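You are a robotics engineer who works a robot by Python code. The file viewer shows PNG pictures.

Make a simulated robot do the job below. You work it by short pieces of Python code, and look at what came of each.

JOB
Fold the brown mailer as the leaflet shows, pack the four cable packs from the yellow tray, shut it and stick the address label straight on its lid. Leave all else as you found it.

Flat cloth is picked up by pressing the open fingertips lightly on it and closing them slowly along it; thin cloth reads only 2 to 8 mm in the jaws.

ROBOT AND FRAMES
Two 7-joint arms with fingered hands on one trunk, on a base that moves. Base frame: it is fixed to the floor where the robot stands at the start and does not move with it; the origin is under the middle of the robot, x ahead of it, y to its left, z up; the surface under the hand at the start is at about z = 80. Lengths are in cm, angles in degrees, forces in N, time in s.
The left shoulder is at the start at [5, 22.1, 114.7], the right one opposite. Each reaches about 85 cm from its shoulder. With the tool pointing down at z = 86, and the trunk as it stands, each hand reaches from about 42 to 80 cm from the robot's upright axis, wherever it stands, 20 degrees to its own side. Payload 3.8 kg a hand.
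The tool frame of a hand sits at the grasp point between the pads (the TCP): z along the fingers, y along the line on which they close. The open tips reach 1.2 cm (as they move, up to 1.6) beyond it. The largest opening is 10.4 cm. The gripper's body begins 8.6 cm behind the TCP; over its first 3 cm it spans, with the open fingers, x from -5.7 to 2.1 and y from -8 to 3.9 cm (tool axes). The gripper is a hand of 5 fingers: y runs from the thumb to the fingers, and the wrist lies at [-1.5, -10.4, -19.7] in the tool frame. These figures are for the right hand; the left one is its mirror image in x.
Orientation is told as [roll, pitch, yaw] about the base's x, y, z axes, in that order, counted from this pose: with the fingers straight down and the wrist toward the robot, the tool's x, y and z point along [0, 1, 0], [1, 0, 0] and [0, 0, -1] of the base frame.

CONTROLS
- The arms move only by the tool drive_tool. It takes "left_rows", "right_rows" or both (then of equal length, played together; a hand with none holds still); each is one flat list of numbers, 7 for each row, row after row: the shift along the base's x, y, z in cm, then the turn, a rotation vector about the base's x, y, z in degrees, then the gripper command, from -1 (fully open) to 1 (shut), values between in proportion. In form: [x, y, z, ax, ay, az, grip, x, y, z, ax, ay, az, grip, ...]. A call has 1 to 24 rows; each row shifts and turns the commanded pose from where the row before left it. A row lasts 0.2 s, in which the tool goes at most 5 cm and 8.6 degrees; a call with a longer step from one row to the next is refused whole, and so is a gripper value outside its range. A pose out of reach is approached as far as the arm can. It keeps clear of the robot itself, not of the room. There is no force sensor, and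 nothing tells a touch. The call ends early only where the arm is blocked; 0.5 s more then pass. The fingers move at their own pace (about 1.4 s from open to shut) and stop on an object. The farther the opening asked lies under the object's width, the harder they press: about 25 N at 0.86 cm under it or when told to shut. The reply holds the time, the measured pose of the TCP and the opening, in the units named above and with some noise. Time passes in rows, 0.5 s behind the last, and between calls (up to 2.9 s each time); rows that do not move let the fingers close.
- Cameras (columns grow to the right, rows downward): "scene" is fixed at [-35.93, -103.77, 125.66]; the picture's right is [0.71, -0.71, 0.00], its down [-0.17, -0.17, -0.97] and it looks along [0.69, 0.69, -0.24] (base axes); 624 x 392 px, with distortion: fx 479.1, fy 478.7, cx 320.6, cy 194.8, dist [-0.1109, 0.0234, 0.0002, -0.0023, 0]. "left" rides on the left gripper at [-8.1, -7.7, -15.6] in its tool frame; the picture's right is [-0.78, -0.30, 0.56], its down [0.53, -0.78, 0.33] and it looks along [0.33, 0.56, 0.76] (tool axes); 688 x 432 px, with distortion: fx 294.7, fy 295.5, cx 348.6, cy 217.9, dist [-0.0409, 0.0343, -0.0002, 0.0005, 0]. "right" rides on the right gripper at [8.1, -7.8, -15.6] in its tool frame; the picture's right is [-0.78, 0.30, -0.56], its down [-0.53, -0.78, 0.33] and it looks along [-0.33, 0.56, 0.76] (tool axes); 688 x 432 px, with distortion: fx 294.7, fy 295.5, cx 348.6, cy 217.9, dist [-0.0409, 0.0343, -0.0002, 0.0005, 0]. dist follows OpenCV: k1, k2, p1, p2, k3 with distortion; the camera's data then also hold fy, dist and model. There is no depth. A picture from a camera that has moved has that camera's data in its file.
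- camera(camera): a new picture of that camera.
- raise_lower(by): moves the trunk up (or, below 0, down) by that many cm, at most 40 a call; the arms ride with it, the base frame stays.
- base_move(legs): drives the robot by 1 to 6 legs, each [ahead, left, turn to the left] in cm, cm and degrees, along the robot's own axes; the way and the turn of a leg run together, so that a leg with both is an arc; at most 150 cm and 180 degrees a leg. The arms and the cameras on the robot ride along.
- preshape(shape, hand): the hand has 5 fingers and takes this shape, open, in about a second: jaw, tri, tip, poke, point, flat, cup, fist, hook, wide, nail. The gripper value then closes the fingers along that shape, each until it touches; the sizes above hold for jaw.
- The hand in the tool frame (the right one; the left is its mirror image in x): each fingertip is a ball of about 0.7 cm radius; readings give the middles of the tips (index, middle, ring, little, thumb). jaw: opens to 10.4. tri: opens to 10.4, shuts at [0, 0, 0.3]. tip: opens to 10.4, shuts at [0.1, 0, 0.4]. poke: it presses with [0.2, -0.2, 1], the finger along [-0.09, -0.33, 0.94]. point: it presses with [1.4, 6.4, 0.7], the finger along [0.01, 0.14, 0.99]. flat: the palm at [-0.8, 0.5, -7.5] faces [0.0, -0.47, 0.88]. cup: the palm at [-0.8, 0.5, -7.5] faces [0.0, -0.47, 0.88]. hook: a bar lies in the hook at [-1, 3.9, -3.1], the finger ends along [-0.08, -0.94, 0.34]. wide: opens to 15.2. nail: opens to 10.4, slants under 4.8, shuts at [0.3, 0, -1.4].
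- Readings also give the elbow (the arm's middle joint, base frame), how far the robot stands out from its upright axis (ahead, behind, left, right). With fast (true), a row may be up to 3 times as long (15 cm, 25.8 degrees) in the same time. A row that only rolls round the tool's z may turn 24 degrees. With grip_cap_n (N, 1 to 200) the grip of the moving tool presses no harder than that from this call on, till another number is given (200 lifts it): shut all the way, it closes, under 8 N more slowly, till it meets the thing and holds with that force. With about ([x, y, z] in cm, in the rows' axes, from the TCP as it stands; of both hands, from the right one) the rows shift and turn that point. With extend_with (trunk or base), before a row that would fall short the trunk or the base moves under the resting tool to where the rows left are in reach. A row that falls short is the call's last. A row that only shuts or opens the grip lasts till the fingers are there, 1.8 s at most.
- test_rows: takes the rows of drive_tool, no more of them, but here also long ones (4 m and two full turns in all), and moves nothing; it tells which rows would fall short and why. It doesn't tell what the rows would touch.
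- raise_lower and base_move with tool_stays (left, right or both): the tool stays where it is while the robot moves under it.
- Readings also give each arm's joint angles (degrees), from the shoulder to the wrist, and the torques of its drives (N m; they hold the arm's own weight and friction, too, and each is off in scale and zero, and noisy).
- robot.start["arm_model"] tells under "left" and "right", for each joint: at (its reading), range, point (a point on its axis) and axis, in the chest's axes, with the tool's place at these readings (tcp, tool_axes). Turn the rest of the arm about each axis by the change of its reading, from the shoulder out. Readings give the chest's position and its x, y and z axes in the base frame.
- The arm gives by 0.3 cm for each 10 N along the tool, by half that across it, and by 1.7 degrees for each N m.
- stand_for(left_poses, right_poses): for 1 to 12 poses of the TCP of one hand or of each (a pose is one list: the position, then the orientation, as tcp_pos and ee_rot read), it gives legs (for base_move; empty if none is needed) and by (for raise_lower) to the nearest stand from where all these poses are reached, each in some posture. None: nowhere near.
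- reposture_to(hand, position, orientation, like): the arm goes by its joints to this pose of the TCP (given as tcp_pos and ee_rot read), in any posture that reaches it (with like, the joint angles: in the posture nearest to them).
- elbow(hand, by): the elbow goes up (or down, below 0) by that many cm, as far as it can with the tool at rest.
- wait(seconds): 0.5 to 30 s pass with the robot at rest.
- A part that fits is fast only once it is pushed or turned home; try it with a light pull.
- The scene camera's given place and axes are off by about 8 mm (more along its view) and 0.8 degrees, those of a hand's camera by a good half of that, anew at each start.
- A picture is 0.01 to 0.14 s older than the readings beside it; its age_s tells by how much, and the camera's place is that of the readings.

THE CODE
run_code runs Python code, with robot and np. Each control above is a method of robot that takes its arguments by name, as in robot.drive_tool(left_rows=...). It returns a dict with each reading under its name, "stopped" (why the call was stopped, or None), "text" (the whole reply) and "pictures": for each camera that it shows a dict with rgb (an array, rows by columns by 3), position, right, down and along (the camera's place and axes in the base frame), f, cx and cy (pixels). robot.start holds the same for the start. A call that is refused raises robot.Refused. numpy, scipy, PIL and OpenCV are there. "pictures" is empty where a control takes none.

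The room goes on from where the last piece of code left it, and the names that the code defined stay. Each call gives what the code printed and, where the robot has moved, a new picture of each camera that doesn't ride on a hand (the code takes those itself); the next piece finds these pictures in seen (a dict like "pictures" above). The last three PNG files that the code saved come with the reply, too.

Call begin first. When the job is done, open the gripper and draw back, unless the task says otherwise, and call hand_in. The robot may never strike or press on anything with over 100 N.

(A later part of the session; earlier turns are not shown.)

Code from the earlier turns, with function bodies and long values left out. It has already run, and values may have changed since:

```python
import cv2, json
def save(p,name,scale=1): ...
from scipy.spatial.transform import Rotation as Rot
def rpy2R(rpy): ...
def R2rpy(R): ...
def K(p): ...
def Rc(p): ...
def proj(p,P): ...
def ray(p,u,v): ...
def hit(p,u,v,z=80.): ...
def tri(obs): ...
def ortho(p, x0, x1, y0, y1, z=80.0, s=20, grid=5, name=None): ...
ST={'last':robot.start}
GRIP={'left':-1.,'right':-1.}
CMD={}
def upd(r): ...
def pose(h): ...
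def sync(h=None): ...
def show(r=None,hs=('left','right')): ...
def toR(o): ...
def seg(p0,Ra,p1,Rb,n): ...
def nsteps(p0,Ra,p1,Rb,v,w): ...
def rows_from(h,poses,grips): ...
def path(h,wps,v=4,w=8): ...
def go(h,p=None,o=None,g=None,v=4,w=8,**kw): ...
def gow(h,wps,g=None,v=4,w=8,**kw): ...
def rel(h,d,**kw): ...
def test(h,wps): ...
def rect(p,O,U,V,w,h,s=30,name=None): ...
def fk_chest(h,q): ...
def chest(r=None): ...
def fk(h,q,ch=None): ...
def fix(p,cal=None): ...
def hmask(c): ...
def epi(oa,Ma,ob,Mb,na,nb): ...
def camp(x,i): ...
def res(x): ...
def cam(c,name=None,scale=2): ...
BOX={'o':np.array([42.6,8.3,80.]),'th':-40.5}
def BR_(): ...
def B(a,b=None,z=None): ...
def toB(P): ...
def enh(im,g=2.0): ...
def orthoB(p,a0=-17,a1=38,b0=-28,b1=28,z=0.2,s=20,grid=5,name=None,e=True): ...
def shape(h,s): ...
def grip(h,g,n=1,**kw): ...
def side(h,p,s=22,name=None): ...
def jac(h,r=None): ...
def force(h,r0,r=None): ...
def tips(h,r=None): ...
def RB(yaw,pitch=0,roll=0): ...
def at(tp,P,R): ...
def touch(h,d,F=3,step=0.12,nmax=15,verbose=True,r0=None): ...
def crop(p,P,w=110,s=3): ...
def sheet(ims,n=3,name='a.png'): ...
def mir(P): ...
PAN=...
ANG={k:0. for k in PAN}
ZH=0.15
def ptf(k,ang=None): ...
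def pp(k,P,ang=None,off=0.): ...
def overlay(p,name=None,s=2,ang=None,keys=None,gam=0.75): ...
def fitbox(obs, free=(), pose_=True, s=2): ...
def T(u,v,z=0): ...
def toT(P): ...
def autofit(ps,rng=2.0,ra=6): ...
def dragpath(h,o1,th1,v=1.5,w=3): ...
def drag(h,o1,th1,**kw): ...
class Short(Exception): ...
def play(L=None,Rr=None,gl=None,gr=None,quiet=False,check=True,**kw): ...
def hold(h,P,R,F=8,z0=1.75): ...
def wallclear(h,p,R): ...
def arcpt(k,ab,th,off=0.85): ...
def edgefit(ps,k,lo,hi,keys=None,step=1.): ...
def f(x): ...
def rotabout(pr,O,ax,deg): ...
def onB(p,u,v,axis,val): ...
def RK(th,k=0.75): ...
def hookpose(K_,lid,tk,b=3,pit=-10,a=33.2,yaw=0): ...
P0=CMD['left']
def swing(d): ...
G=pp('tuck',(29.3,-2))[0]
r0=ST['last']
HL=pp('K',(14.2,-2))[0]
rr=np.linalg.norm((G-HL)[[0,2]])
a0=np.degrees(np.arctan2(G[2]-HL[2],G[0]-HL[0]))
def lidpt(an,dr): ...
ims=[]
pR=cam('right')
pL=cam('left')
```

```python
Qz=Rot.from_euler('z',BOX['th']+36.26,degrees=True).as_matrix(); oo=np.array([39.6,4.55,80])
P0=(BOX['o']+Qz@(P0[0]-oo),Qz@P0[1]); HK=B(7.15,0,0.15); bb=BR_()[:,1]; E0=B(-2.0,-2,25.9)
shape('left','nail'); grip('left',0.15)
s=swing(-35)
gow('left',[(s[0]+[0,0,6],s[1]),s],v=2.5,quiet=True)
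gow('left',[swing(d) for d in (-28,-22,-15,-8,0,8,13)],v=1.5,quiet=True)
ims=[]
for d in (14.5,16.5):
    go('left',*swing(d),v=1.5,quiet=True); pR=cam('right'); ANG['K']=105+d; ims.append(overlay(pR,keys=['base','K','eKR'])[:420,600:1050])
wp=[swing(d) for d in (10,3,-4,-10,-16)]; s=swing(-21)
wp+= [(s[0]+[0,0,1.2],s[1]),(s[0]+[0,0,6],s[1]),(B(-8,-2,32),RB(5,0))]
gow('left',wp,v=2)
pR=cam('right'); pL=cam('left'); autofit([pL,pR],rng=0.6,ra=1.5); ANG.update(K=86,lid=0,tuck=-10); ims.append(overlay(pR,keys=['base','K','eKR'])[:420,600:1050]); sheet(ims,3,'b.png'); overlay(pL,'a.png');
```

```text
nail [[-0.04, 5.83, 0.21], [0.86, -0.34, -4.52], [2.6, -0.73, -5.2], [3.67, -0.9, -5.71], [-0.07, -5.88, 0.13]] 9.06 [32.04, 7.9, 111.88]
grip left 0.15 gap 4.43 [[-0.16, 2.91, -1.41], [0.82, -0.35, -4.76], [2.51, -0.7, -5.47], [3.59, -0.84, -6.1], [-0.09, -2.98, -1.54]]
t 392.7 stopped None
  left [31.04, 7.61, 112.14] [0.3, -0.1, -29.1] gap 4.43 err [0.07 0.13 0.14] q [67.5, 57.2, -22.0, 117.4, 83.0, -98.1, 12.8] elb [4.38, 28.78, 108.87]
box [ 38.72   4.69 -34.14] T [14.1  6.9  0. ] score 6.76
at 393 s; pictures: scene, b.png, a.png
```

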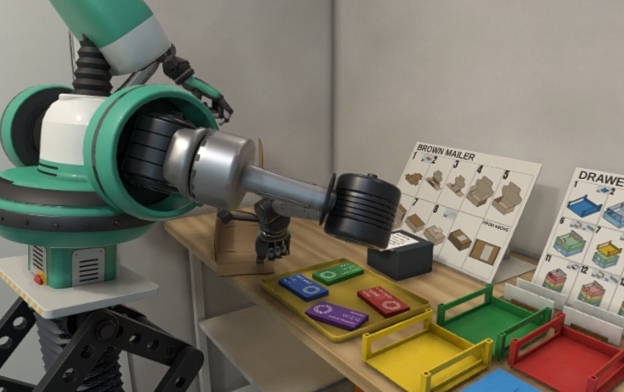

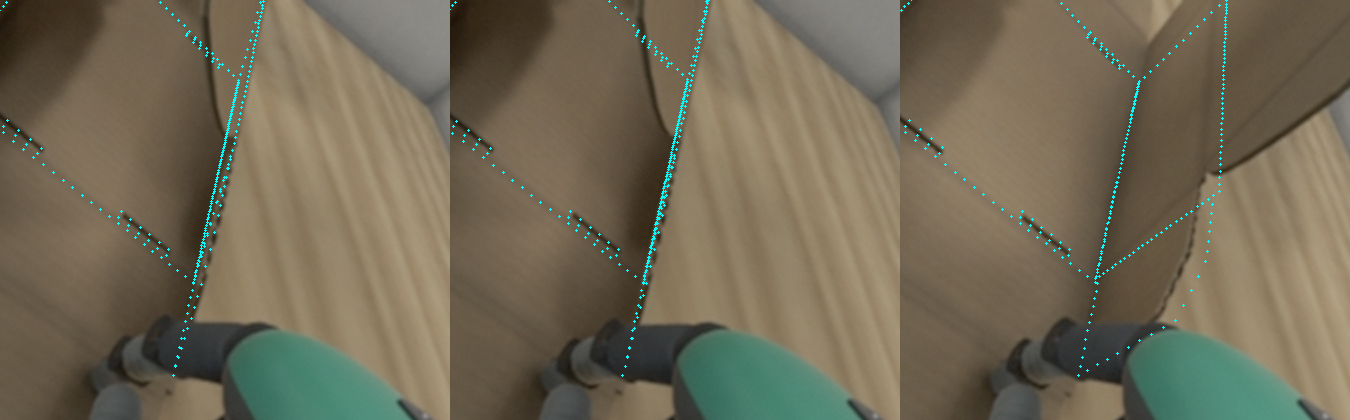

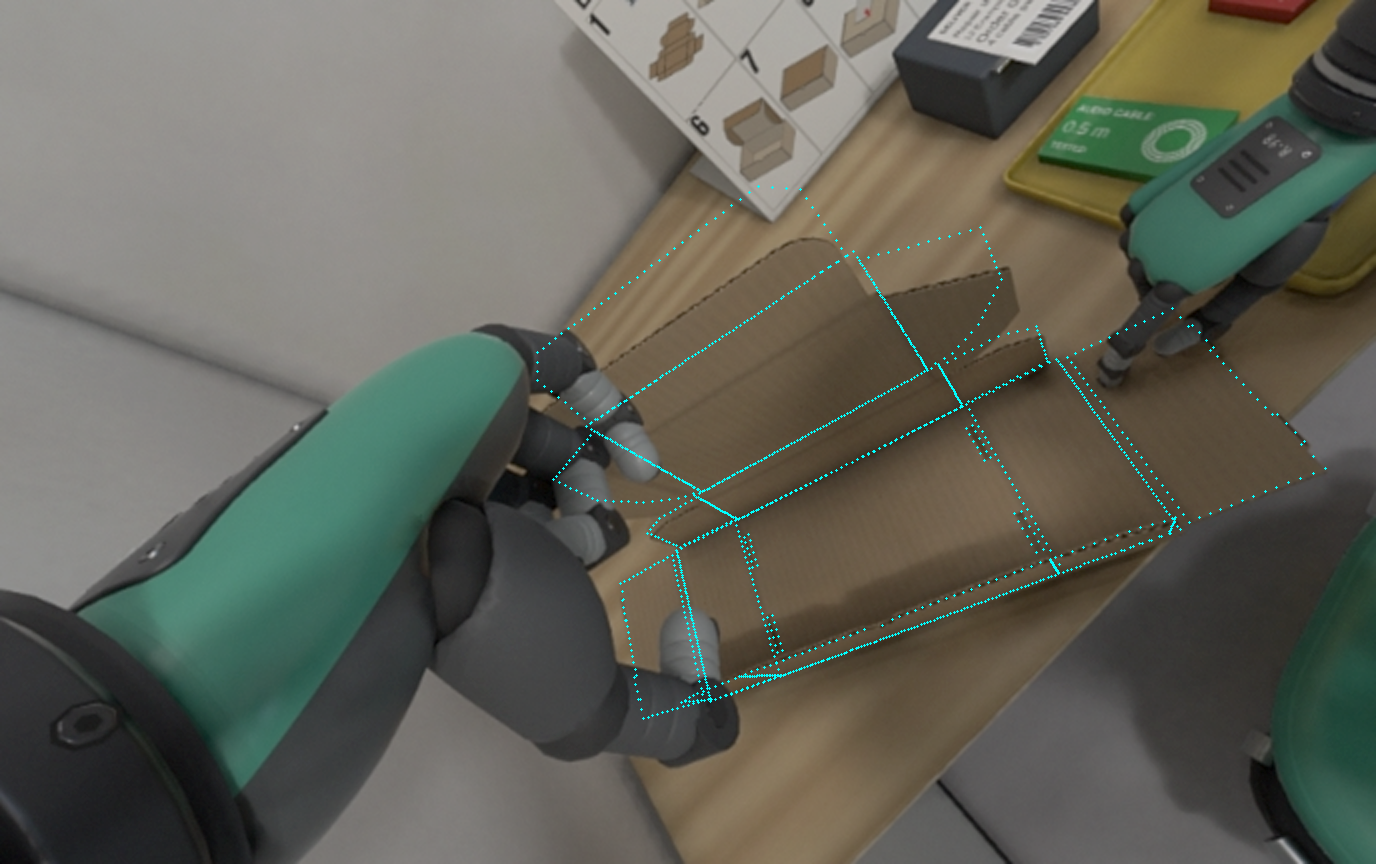

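```python
fitbox([(pR,'K',(14.2,-11),600+1207-900,176),(pL,'lid',(28.1,-10.2),868,295),(pL,'DR',(25.3,-16.4),1009,267)],['K','lid','DR'],False)
TH=np.array(ST['last']['left_fingertips'][4]); R=RB(0,0)
def pushb(an,r=26.2): 
    return at(TH,B(7.15+r*np.cos(np.radians(an))-0.85*np.sin(np.radians(an)),-2,0.15+r*np.sin(np.radians(an))+0.85*np.cos(np.radians(an))),R)
gow('left',[(pushb(98)+[0,0,5],R),(pushb(98),R)],v=2,quiet=True)
ims=[]
for an in (85,76,70):
    go('left',pushb(an),R,v=1.5,quiet=True); pR=cam('right'); ANG['K']=76; ims.append(overlay(pR,keys=['base','K','eKR'])[:420,600:1050])
sheet(ims,3,'b.png')
```

```text
box [38.72  4.69 80.  ] -34.1 {'K': np.float64(92.8), 'lid': np.float64(2.9), 'DR': np.float64(11.4)} res [-0.6  0.7  3.7 -2.  -0.4  0.2]
at 398 s; pictures: scene, b.png
```

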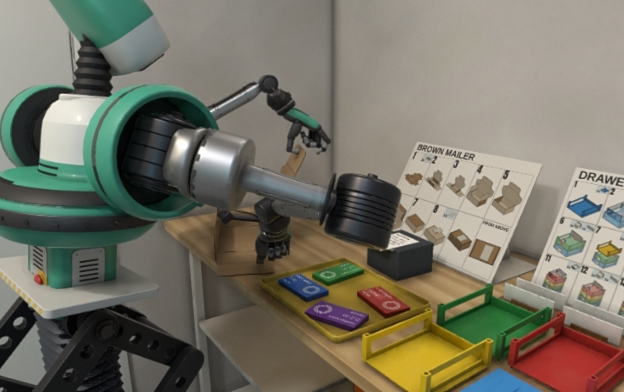

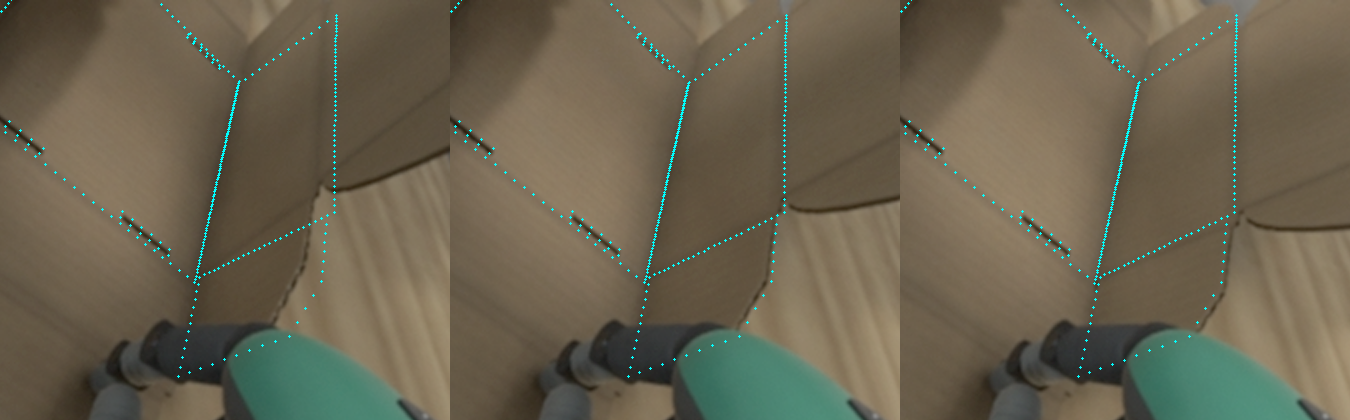

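```python
gow('left',[(pushb(80),R),(pushb(92),R),(pushb(92)+[0,0,5],R),(B(-8,-2,32),RB(5,0))],v=2,quiet=True)
pR=cam('right'); pL=cam('left'); autofit([pL,pR],rng=0.6,ra=1.5); ANG.update(K=85,lid=0,tuck=-10); overlay(pR,'b.png'); overlay(pL,'a.png');
```

```text
box [ 38.72   4.6  -34.3 ] T [14.1  6.8  0. ] score 6.29
at 402 s; pictures: scene, b.png, a.png
```

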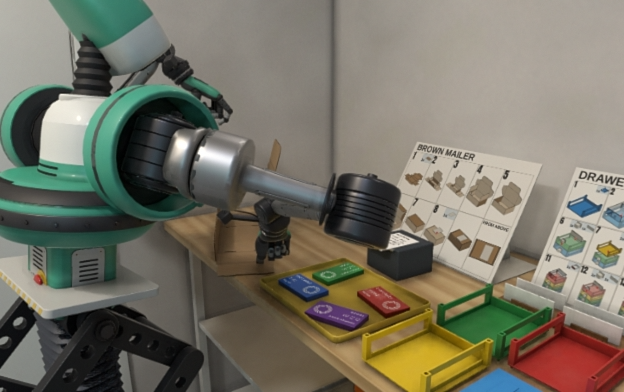

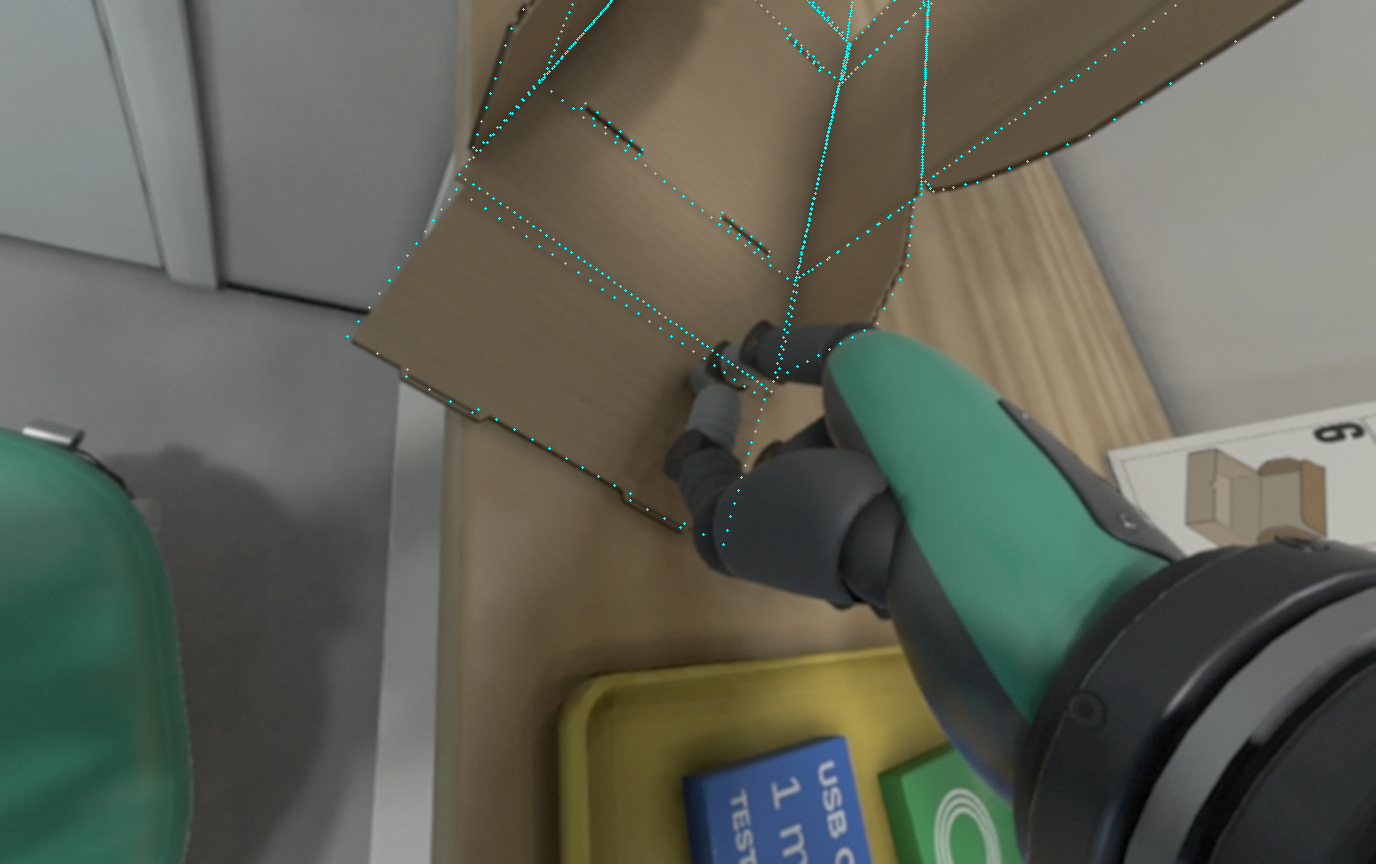

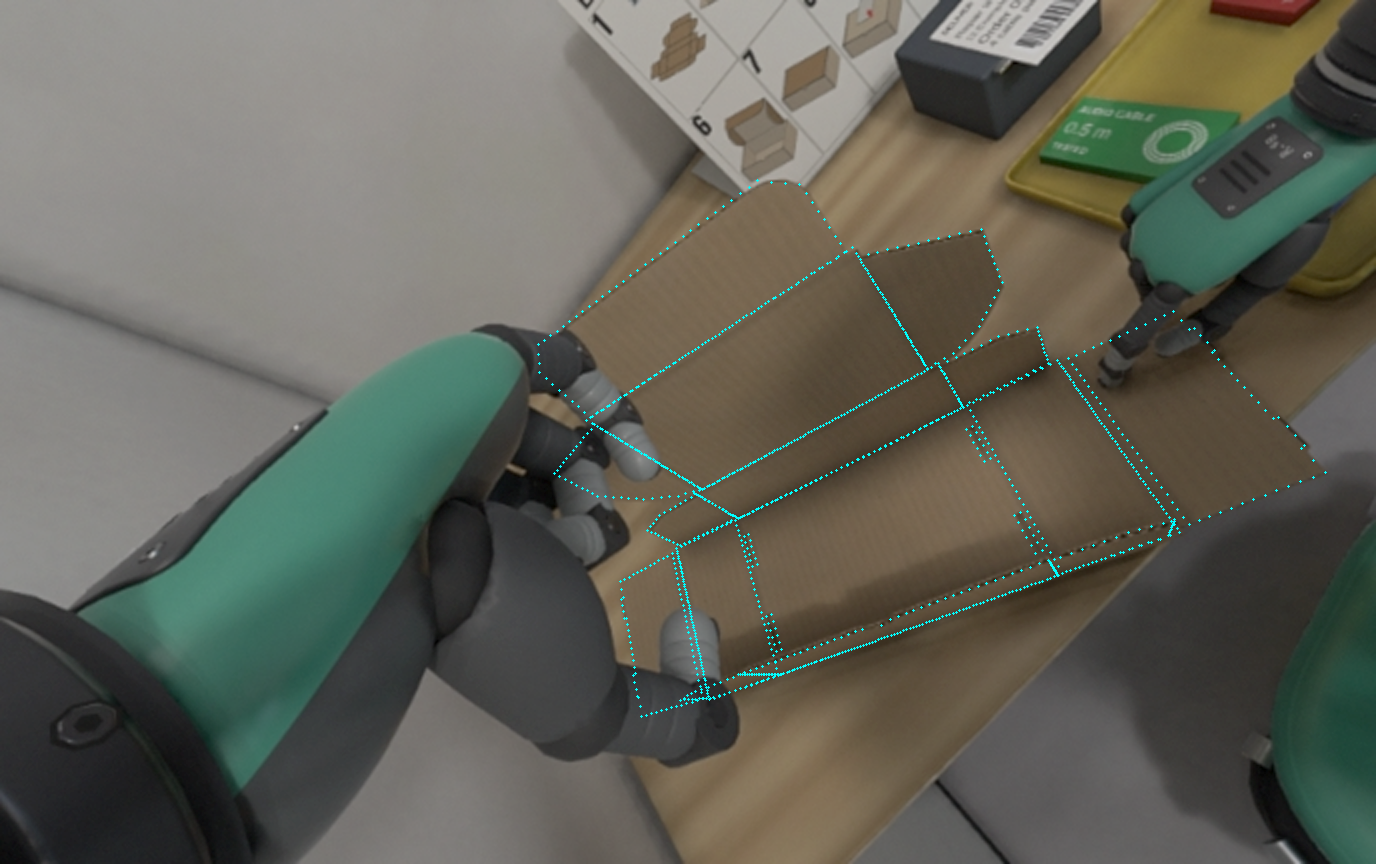

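```python
def caps(sh,gap=10.):
    C=[('wrist',(-1.5,-7,-14.5),(-1.5,-10.4,-19.7),3.6),('j6',(-1.5,-10.4,-19.7),(-1.5,-10.5,-19.8),5.0),('cam',(8.1,-8.4,-16.6),(8.1,-8.5,-16.7),3.0),('rod',(0,-8,-16),(8.1,-8.4,-16.6),1.0)]
    for x in (0.4,-1.8,-4.0): C.append(('palm',(x,-5.5,-12.2),(x,2.6,-8.2),1.7))
    def chain(n,P,rs):
        for i in range(len(P)-1): C.append((n,P[i],P[i+1],rs[i]))
    def curled(xs):
        for x in xs: chain('curl',[(x,3.3,-7.5),(x,3,-3.6),(x,0.2,-3.5),(x,-0.8,-5.5)],[.85,.85,.75])
    g=gap/2+0.7
    if sh=='point':
        chain('idx',[(0.8,3.5,-7.5),(1.1,5.4,-3.9),(1.4,6.4,0)],[.9,.78]); curled((-1,-2.6,-4.2))
        chain('thumb',[(0.5,-2.5,-9),(1.3,-0.7,-4.9),(1.8,2.4,-2.1),(1.8,3.3,-2.65)],[1.4,.95,.8])
    elif sh=='poke':
        chain('idx',[(0.6,3.5,-7.5),(0.4,2.7,-3.2),(0.15,0.55,0.45)],[.9,.78]); curled((-1,-2.6,-4.2))
        chain('thumb',[(0.5,-2.5,-9),(0.8,-3.9,-4.6),(1,-1.4,-2.1),(1.1,0.1,-3.9)],[1.4,.95,.8])
    elif sh=='nail':
        chain('idx',[(0.6,3.5,-7.5),(0.3,g+2.9,-4),(0.2,g+1.7,-1.7),(0.1,g,-1.4)],[.9,.85,.78]); curled((-1,-2.6,-4.2))
        chain('thumb',[(0.5,-2.8,-9),(0.3,-4.0-0.2*g,-5),(0.1,-g-2.1,-1.9),(0,-g,-1.5)],[1.4,.95,.8])
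    else:
        xs=[(0.6,0.4),(-1.1,0.4),(-2.75,0),(-4.25,-1.3)]
        if sh=='tri': curled((-2.6,-4.2)); xs=xs[:2]
        if sh=='tip': curled((-1,-2.6,-4.2)); xs=xs[:1]
        for i,(x,z) in enumerate(xs): chain('idx' if i==0 else 'fing',[(x,3.5,-7.5),(x,min(3.6+0.45*g,6),-3.5+min(z,0)*.7),(x,g,z)],[.9,.78])
        chain('thumb',[(0.5,-2.8,-9),(0.3,-3.7-0.1*g,-4.8),(0.1,-g-0.7+0.25*max(g-3,0),-1.6),(0,-g,0.3)],[1.4,.95,.8])
    N=[];P=[];Rr_=[]
    for n,a,b,r in C:
        k=max(2,int(np.linalg.norm(np.subtract(a,b))/0.7)+1)
        for q in np.linspace(a,b,k): N.append(n);P.append(q);Rr_.append(r)
    return np.array(N),np.array(P),np.array(Rr_)
def spheres(h,pr,sh,gap=10.):
    N,P,r=caps(sh,gap)
    if h=='left': P=P*[-1,1,1]
    return N,pr[0]+P@pr[1].T,r
def pdist(k,Q,ang=None):
    R,t=ptf(k,ang); L=(Q-t)@R-[0,0,ZH]; poly=np.array(PAN[k][3],np.float32)
    d=np.array([max(0,-cv2.pointPolygonTest(poly,(float(a),float(b)),True)) for a,b,_ in L]); return np.hypot(d,L[:,2])-0.13
def clear(h,pr,sh,gap=10.,ang=None,skip=(),other=None,lim=0.6):
    N,W,r=spheres(h,pr,sh,gap); Q=toB(W); out={}
    for k in PAN:
        d=pdist(k,Q,ang)-r
        for n in set(N):
            if (n,k) in skip: continue
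            m=d[N==n].min()
            if m<lim: out[n+'/'+k]=round(float(m),1)
    Tt=toT(W); d=37.4-Tt[:,1]-r
    if d.min()<4: out['WALL/'+N[d.argmin()]]=round(float(d.min()),1)
    d=np.where(Tt[:,0]>-r,Tt[:,2]-r-np.where(Tt[:,1]<-23+r,2.2,0),9)
    if d.min()<lim: out['TABLE/'+N[d.argmin()]]=round(float(d.min()),1)
    if other is not None:
        N2,W2,r2=spheres('left' if h=='right' else 'right',*other); D=np.linalg.norm(W[:,None]-W2[None],axis=2)-r[:,None]-r2[None]
        i,j=np.unravel_index(D.argmin(),D.shape)
        if D.min()<2.5: out['HAND '+N[i]+'/'+N2[j]]=round(float(D.min()),1)
    return out
PT={'right':np.array([1.4,6.4,0.]),'left':np.array([-1.4,6.4,0.])}
def earpose(h,k,th,R,r=5.6,z=4.6):
    sa=1 if k[1]=='K' else -1; sb=1 if k[2]=='L' else -1
    return at(PT[h],arcpt(k,(sa*(7.15+z),sb*(11+r)),th),R),R
Hr=(B(-1,-4,1.3),RB(90))
print('holder',clear('right',Hr,'jaw',10))
for k,yws in (('eFL',(35,35,25,10,0)),('eKL',(10,10,10,5,0))):
    for th,yw in zip((-10,30,60,90,122),yws):
        print(k,th,clear('left',earpose('left',k,th,RB(yw),z=5),'point',ang=dict(ANG,**{k:max(th,0)}),other=(Hr,'jaw',10)))
```

```text
holder {'idx/base': -0.2, 'thumb/base': -0.1, 'fing/base': -0.2, 'TABLE/idx': 0.1}
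eFL -10 {}
eFL 30 {'idx/eFL': -0.1}
eFL 60 {'thumb/F': 0.5, 'idx/eFL': -0.1, 'thumb/eFL': -0.2}
eFL 90 {'thumb/F': 0.2, 'idx/eFL': -0.1, 'thumb/eFL': -0.5}
eFL 122 {'thumb/F': -0.1, 'idx/eFL': -0.1, 'thumb/eFL': 0.6}
eKL -10 {'idx/eKL': 0.4, 'idx/DL': 0.5}
eKL 30 {'idx/eKL': -0.3}
eKL 60 {'idx/eKL': -0.2}
eKL 90 {'idx/eKL': -0.1}
eKL 122 {'idx/eKL': -0.1}
at 402 s; pictures: none, as the robot has not moved
```

```python
SH={'left':'nail','right':'point'}
_shape=shape
def shape(h,s):
    r=upd(robot.preshape(shape=s,hand=h)); GRIP[h]=-1.; SH[h]=s; return r
def gap(h): return ST['last'][h+'_finger_gap']
def chk(h,wps,ang=None,lim=0.4,skip=(),oth=True):
    o='left' if h=='right' else 'right'; out={}
    for pr in path(h,wps,2,8):
        for k,v in clear(h,pr,SH[h],gap(h),ang,skip,(CMD[o],SH[o],gap(o)) if oth else None,lim).items(): out[k]=min(v,out.get(k,9))
    print('  clear',h,out); return out
rel('right',[0,0,8],quiet=True); shape('right','jaw')
wp=[(B(-1.2,-20,9),RB(90)),(B(-1.2,-4,9),RB(90))]
go('left',B(-12,14,18),RB(35,5),quiet=True); shape('left','point')
chk('right',wp); gow('right',wp,quiet=True); hold('right',B(-1.2,-4,0),RB(90),F=10)
k='eFL'; s=earpose('left',k,-14,RB(35,12),r=5.2,z=5.3)
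wp=[(s[0]+[0,0,5],s[1]),s]; chk('left',wp); gow('left',wp,v=2.5)
seq=[(15,35),(30,35),(45,30),(60,25),(75,18),(90,10),(105,4),(120,0)]
wp=[earpose('left',k,th,RB(yw,12),r=5.2,z=5.3) for th,yw in seq]
for (th,yw),w in zip(seq,wp): print(th,clear('left',w,'point',ang=dict(ANG,**{k:th}),other=(CMD['right'],'jaw',10),lim=0.3))
gow('left',wp,v=1.2)
pR=cam('right'); ANG[k]=120; overlay(pR,'b.png'); overlay(cam('left'),'a.png');
```

```text
clear right {'fing/DR': 0.4}
right holds [-1.  -0.3 13.3] [-1.2  -4.    0.25] [[-2.2, 1.8, 1.1], [-1.6, -10.1, 1.0]]
  clear left {}
t 419.1 stopped None
  left [33.54, 24.51, 86.93] [0.2, 11.9, 1.1] gap 9.57 err [-0.06  0.2   0.23] q [31.0, 71.0, -23.3, 102.8, 66.1, -70.8, 16.7] elb [-4.49, 31.54, 106.36]
15 {'idx/eFL': -0.1}
30 {'idx/eFL': -0.1}
45 {'idx/eFL': -0.1}
60 {'idx/eFL': -0.1}
75 {'idx/eFL': -0.1}
90 {'idx/eFL': -0.1}
105 {'idx/eFL': -0.1}
120 {'idx/eFL': -0.1}
t 422.3 stopped None
  left [37.56, 18.58, 87.11] [0.6, 11.9, -33.6] gap 0.01 err [0.06 0.4  0.16] q [45.0, 56.7, -30.0, 93.0, 71.9, -78.5, -19.6] elb [1.58, 28.17, 102.73]
at 422 s; pictures: scene, b.png, a.png
```

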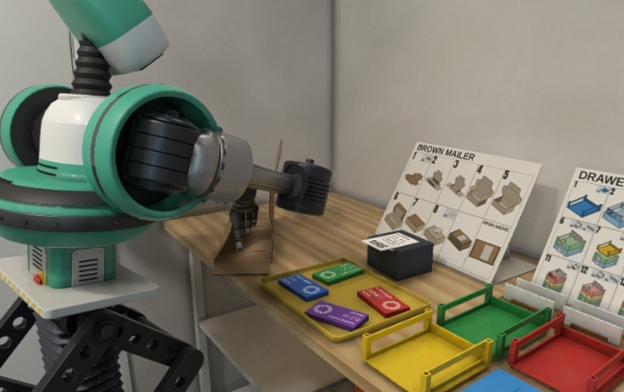

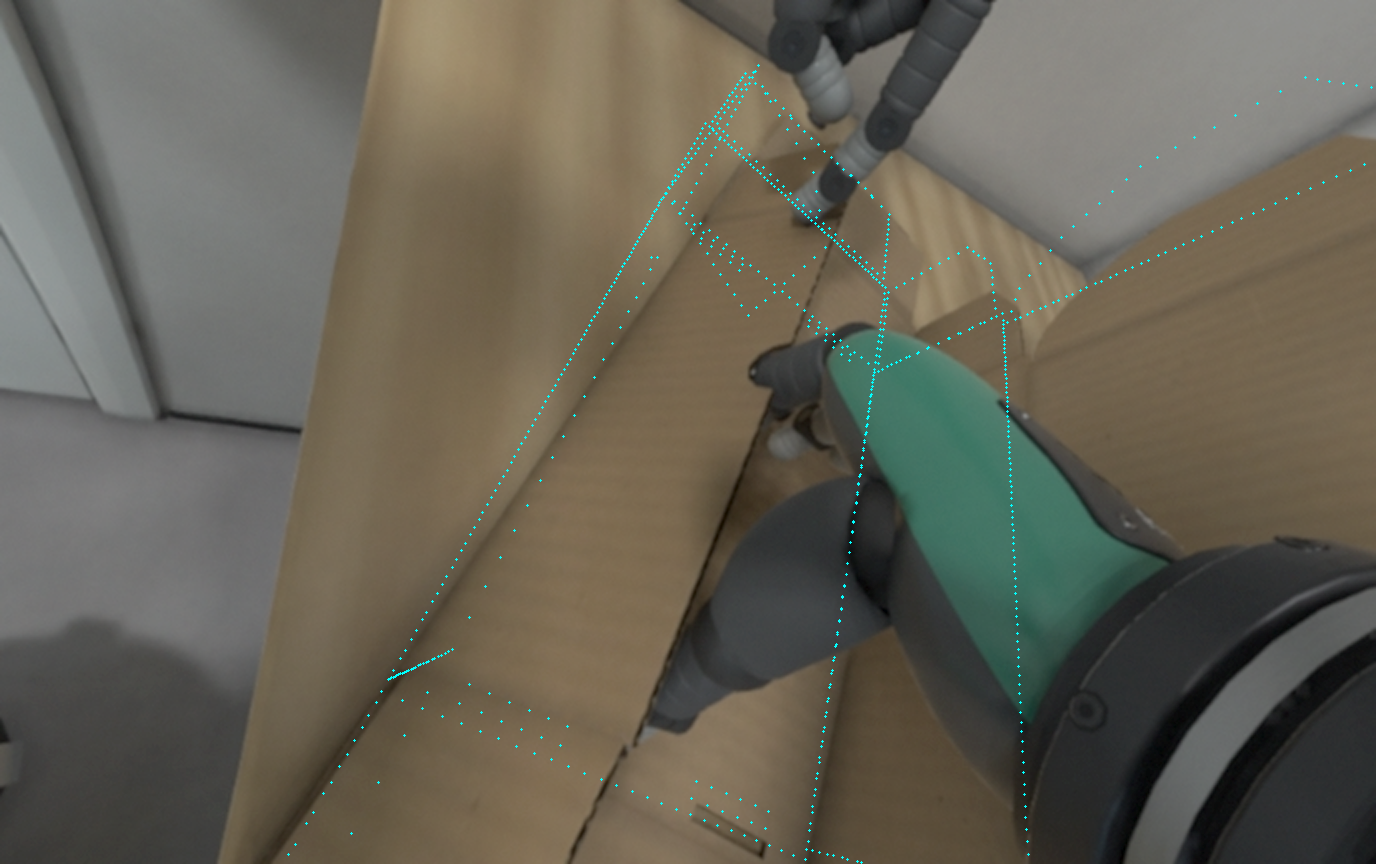

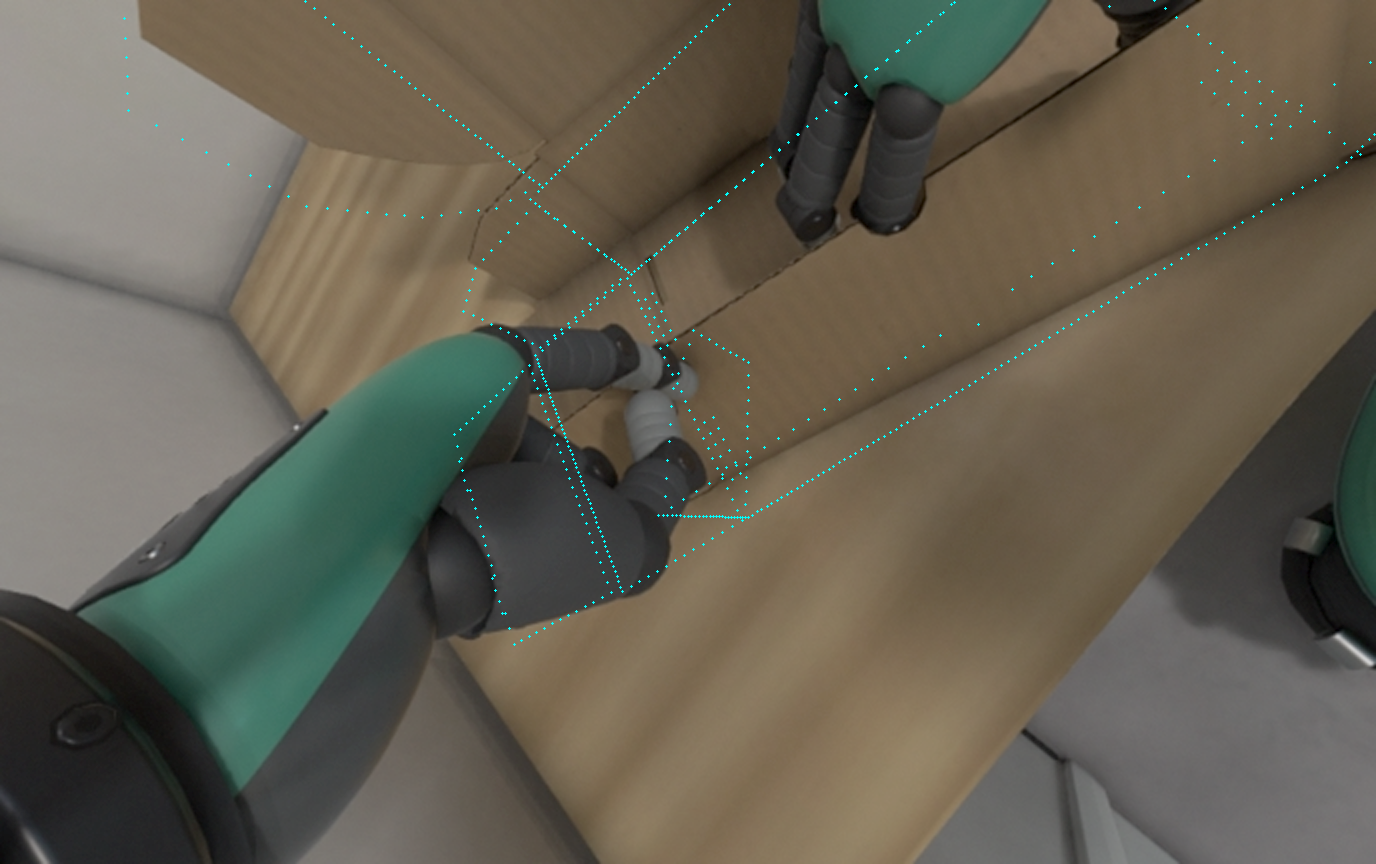

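```python
print(ST['last']['left_fingertips'])
p=CMD['left'][0]; aa=BR_()[:,0]
gow('left',[(p-aa*3+[0,0,0.8],None),(p-aa*6.5+[0,0,1],RB(15,12)),(p-aa*6.5+[0,0,9],RB(20,5))],v=1.5)
pR=cam('right'); pL=cam('left'); ANG[k]=0; autofit([pL,pR],rng=2.1,ra=7.5); ANG['F']=92; overlay(pR,'b.png'); overlay(pL,'a.png');
```

```text
[[-1.78, 5.99, 0.11], [0.93, -0.71, -5.7], [2.42, -1.02, -6.19], [3.69, -0.99, -6.75], [-1.84, 3.07, -2.68]]
t 425.2 stopped None
  left [32.21, 22.18, 95.99] [0.2, 5.0, -14.3] gap 9.6 err [0.08 0.33 0.04] q [28.9, 84.2, -15.3, 111.3, 84.7, -65.4, 4.1] elb [-7.9, 32.78, 112.59]
box [ 39.45   3.45 -39.58] T [15.   5.8  0. ] score 6.02
at 426 s; pictures: scene, b.png, a.png
```

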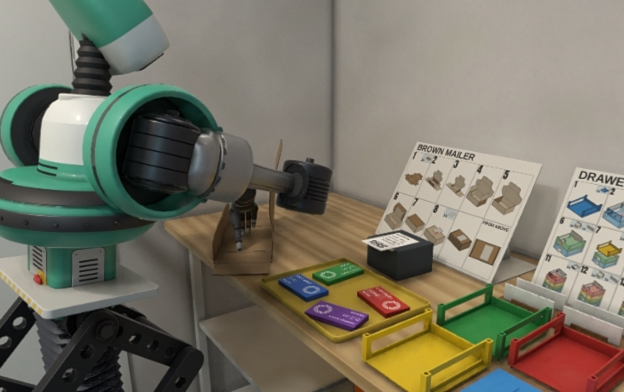

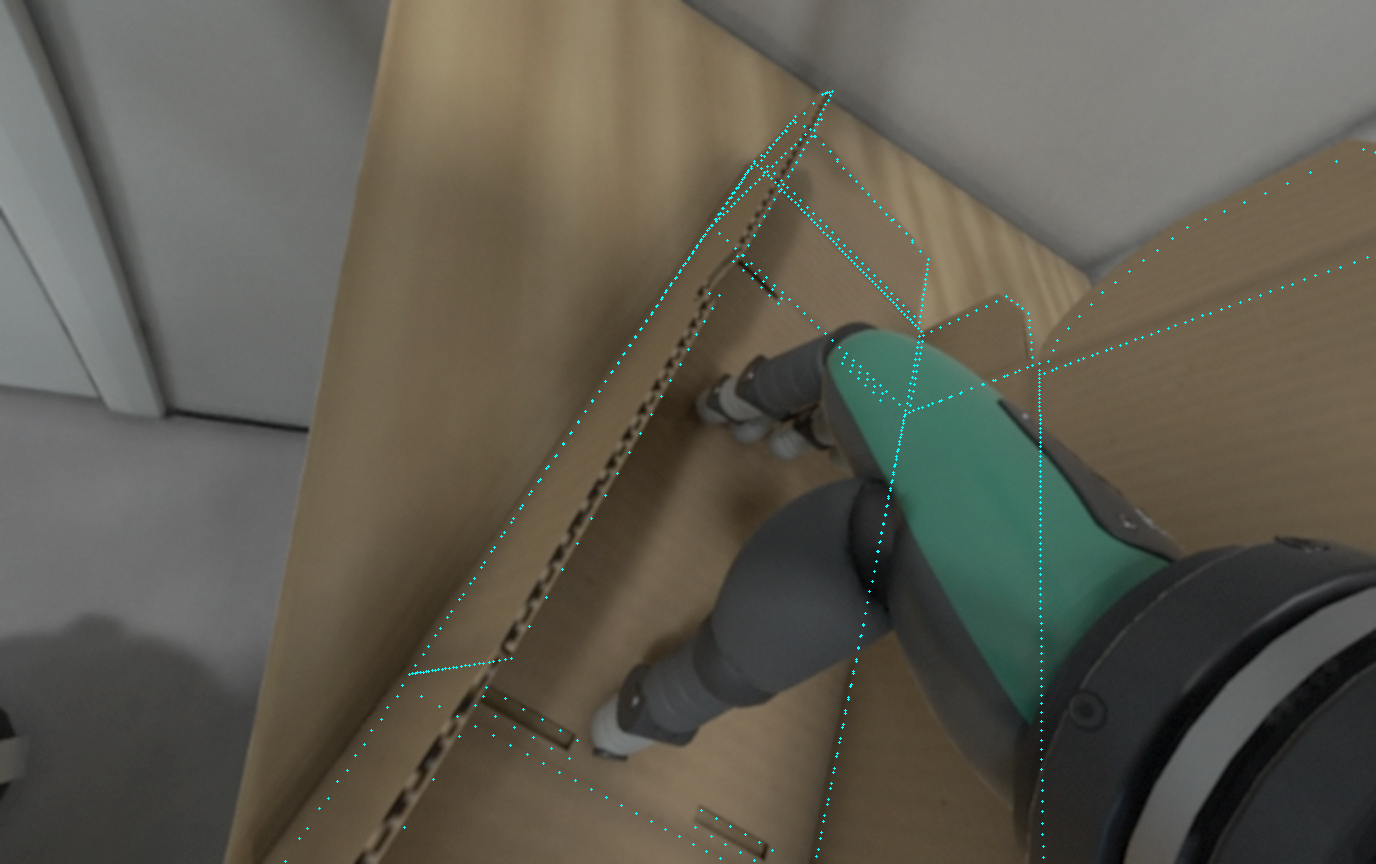

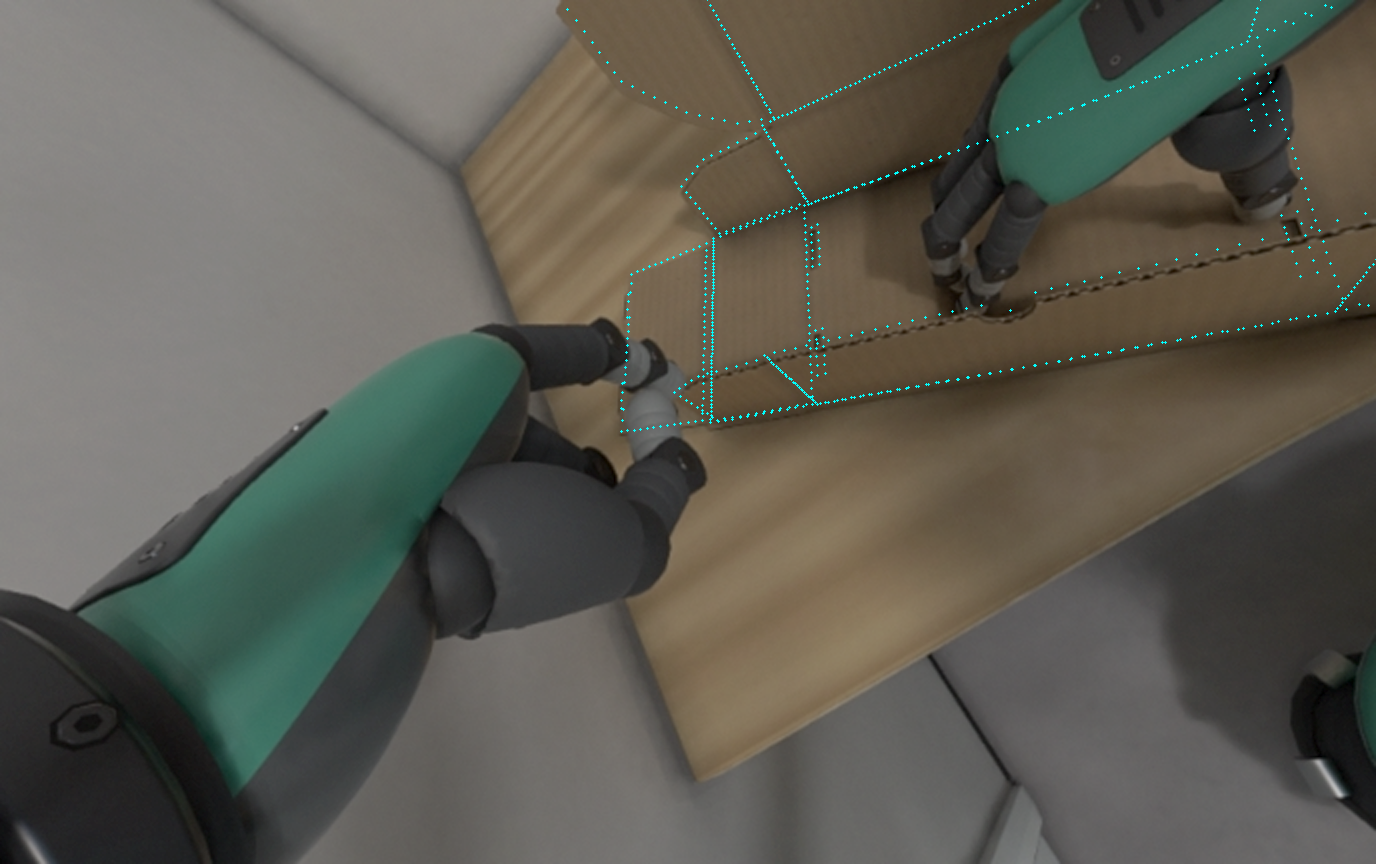

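```python
ANG['F']=91
rel('right',[0,0,1.8],quiet=True); go('right',B(-4.3,-4,2.2),RB(90),v=1.5,quiet=True); hold('right',B(-4.3,-4,0),RB(90),F=11)
bb=BR_()[:,1]; aa=BR_()[:,0]; H0=CMD['right']; r0=ST['last']; ims=[]
for d in (8,15):
    r=go('right',*rotabout(H0,B(-4.6,0,0.5),bb,-d),w=3,quiet=True); print((force('right',r0)@BR_()).round(1))
    pL=cam('left'); edgefit([pL],'F',75,95,['F','eFL'])
overlay(pL,'a.png'); overlay(cam('right'),'b.png');
```

```text
right holds [ 0.6 -1.1 11.4] [-4.3 -4.   0.5] [[-5.0, 1.6, 1.0], [-4.5, -10.0, 0.8]]
[-0.5 -0.3 -2.5]
fit F [(88, 6.8), (84, 6.8), (85, 6.7), (87, 6.6), (86, 6.4)]
[-1.  -1.7 -1.4]
fit F [(76, 7.0), (79, 6.7), (77, 6.5), (83, 6.4), (80, 6.3)]
at 436 s; pictures: scene, a.png, b.png
```

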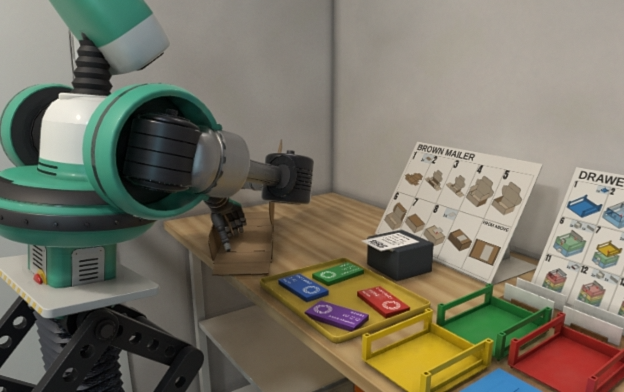

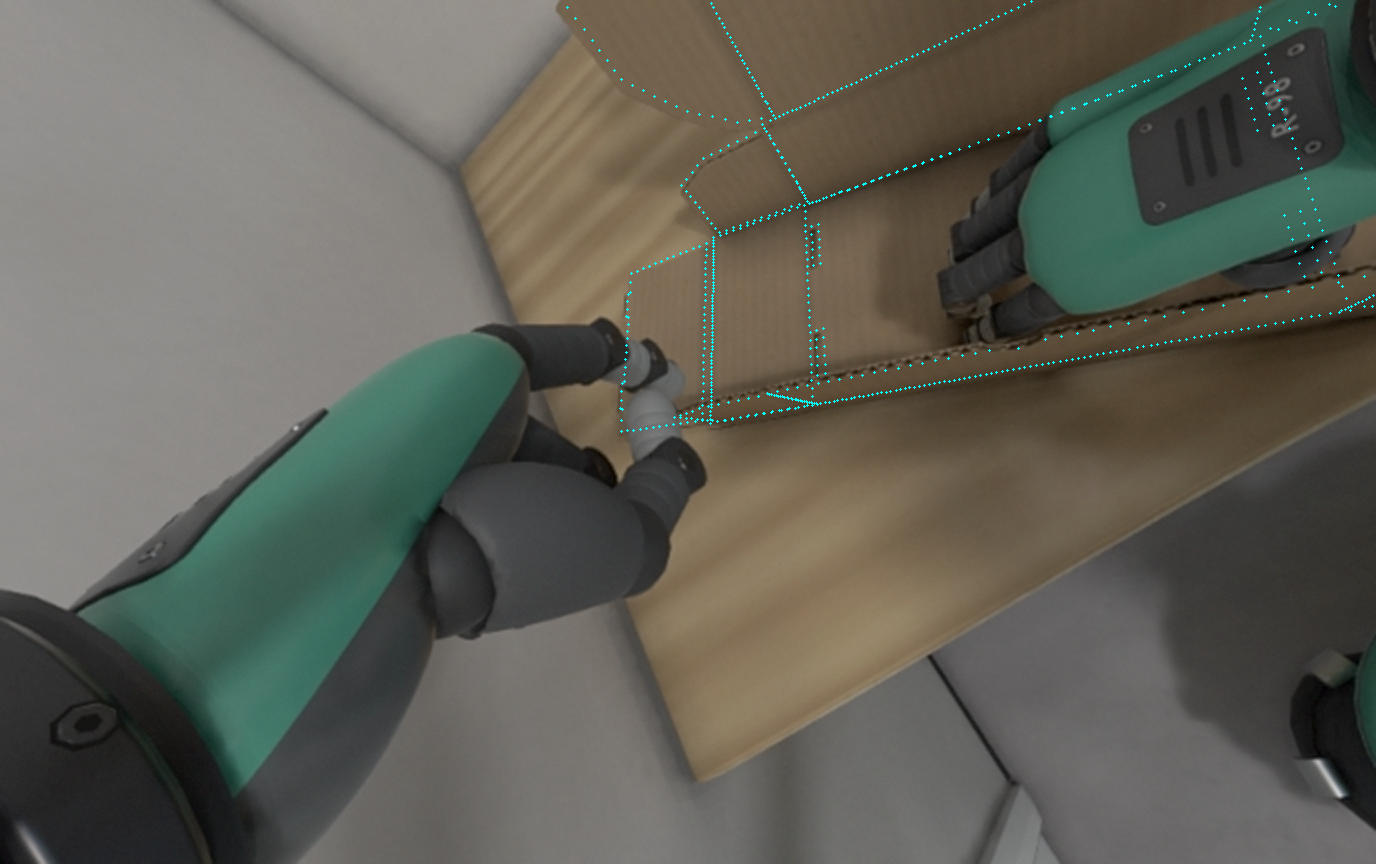

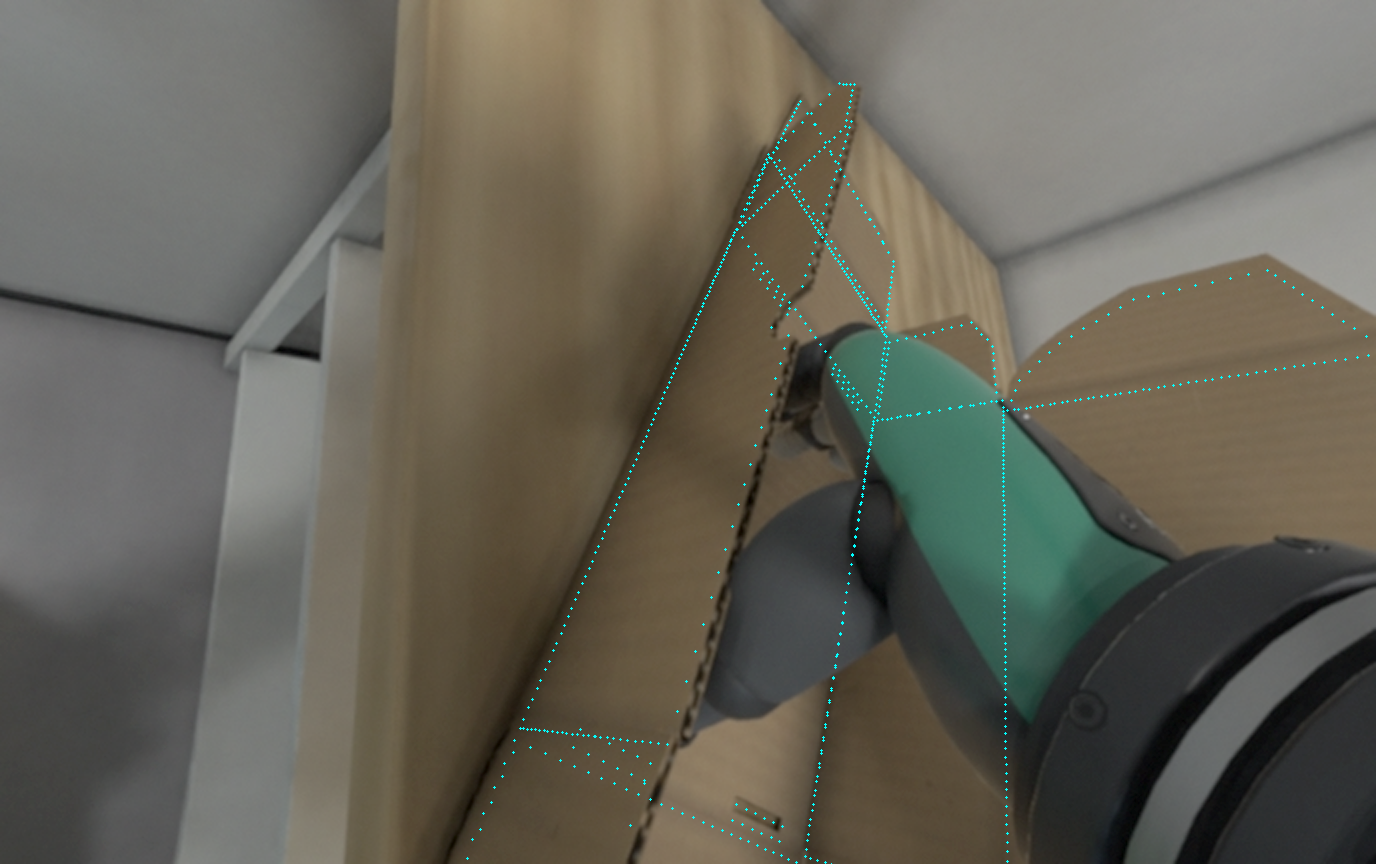

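```python
ANG['F']=80
k='eFL'; s=earpose('left',k,-14,RB(35,10),r=5.3,z=5.0)
wp=[(s[0]+[0,0,5],s[1]),s]; chk('left',wp); gow('left',wp,v=2.5,quiet=True); r0=ST['last']
for th,yw in [(12,35),(25,35),(45,30)]:
    go('left',*earpose('left',k,th,RB(yw,10),r=5.3,z=5.0),v=1.2,quiet=True); print(th,(force('left',r0)@BR_()).round(1))
ANG[k]=45; overlay(cam('right'),'b.png'); overlay(cam('left'),'a.png');
```

```text
clear left {}
12 [-1.7  1.3 -0.8]
25 [-2.7  0.3 -0.3]
45 [-2.4  1.6 -0.8]
at 446 s; pictures: scene, b.png, a.png
```

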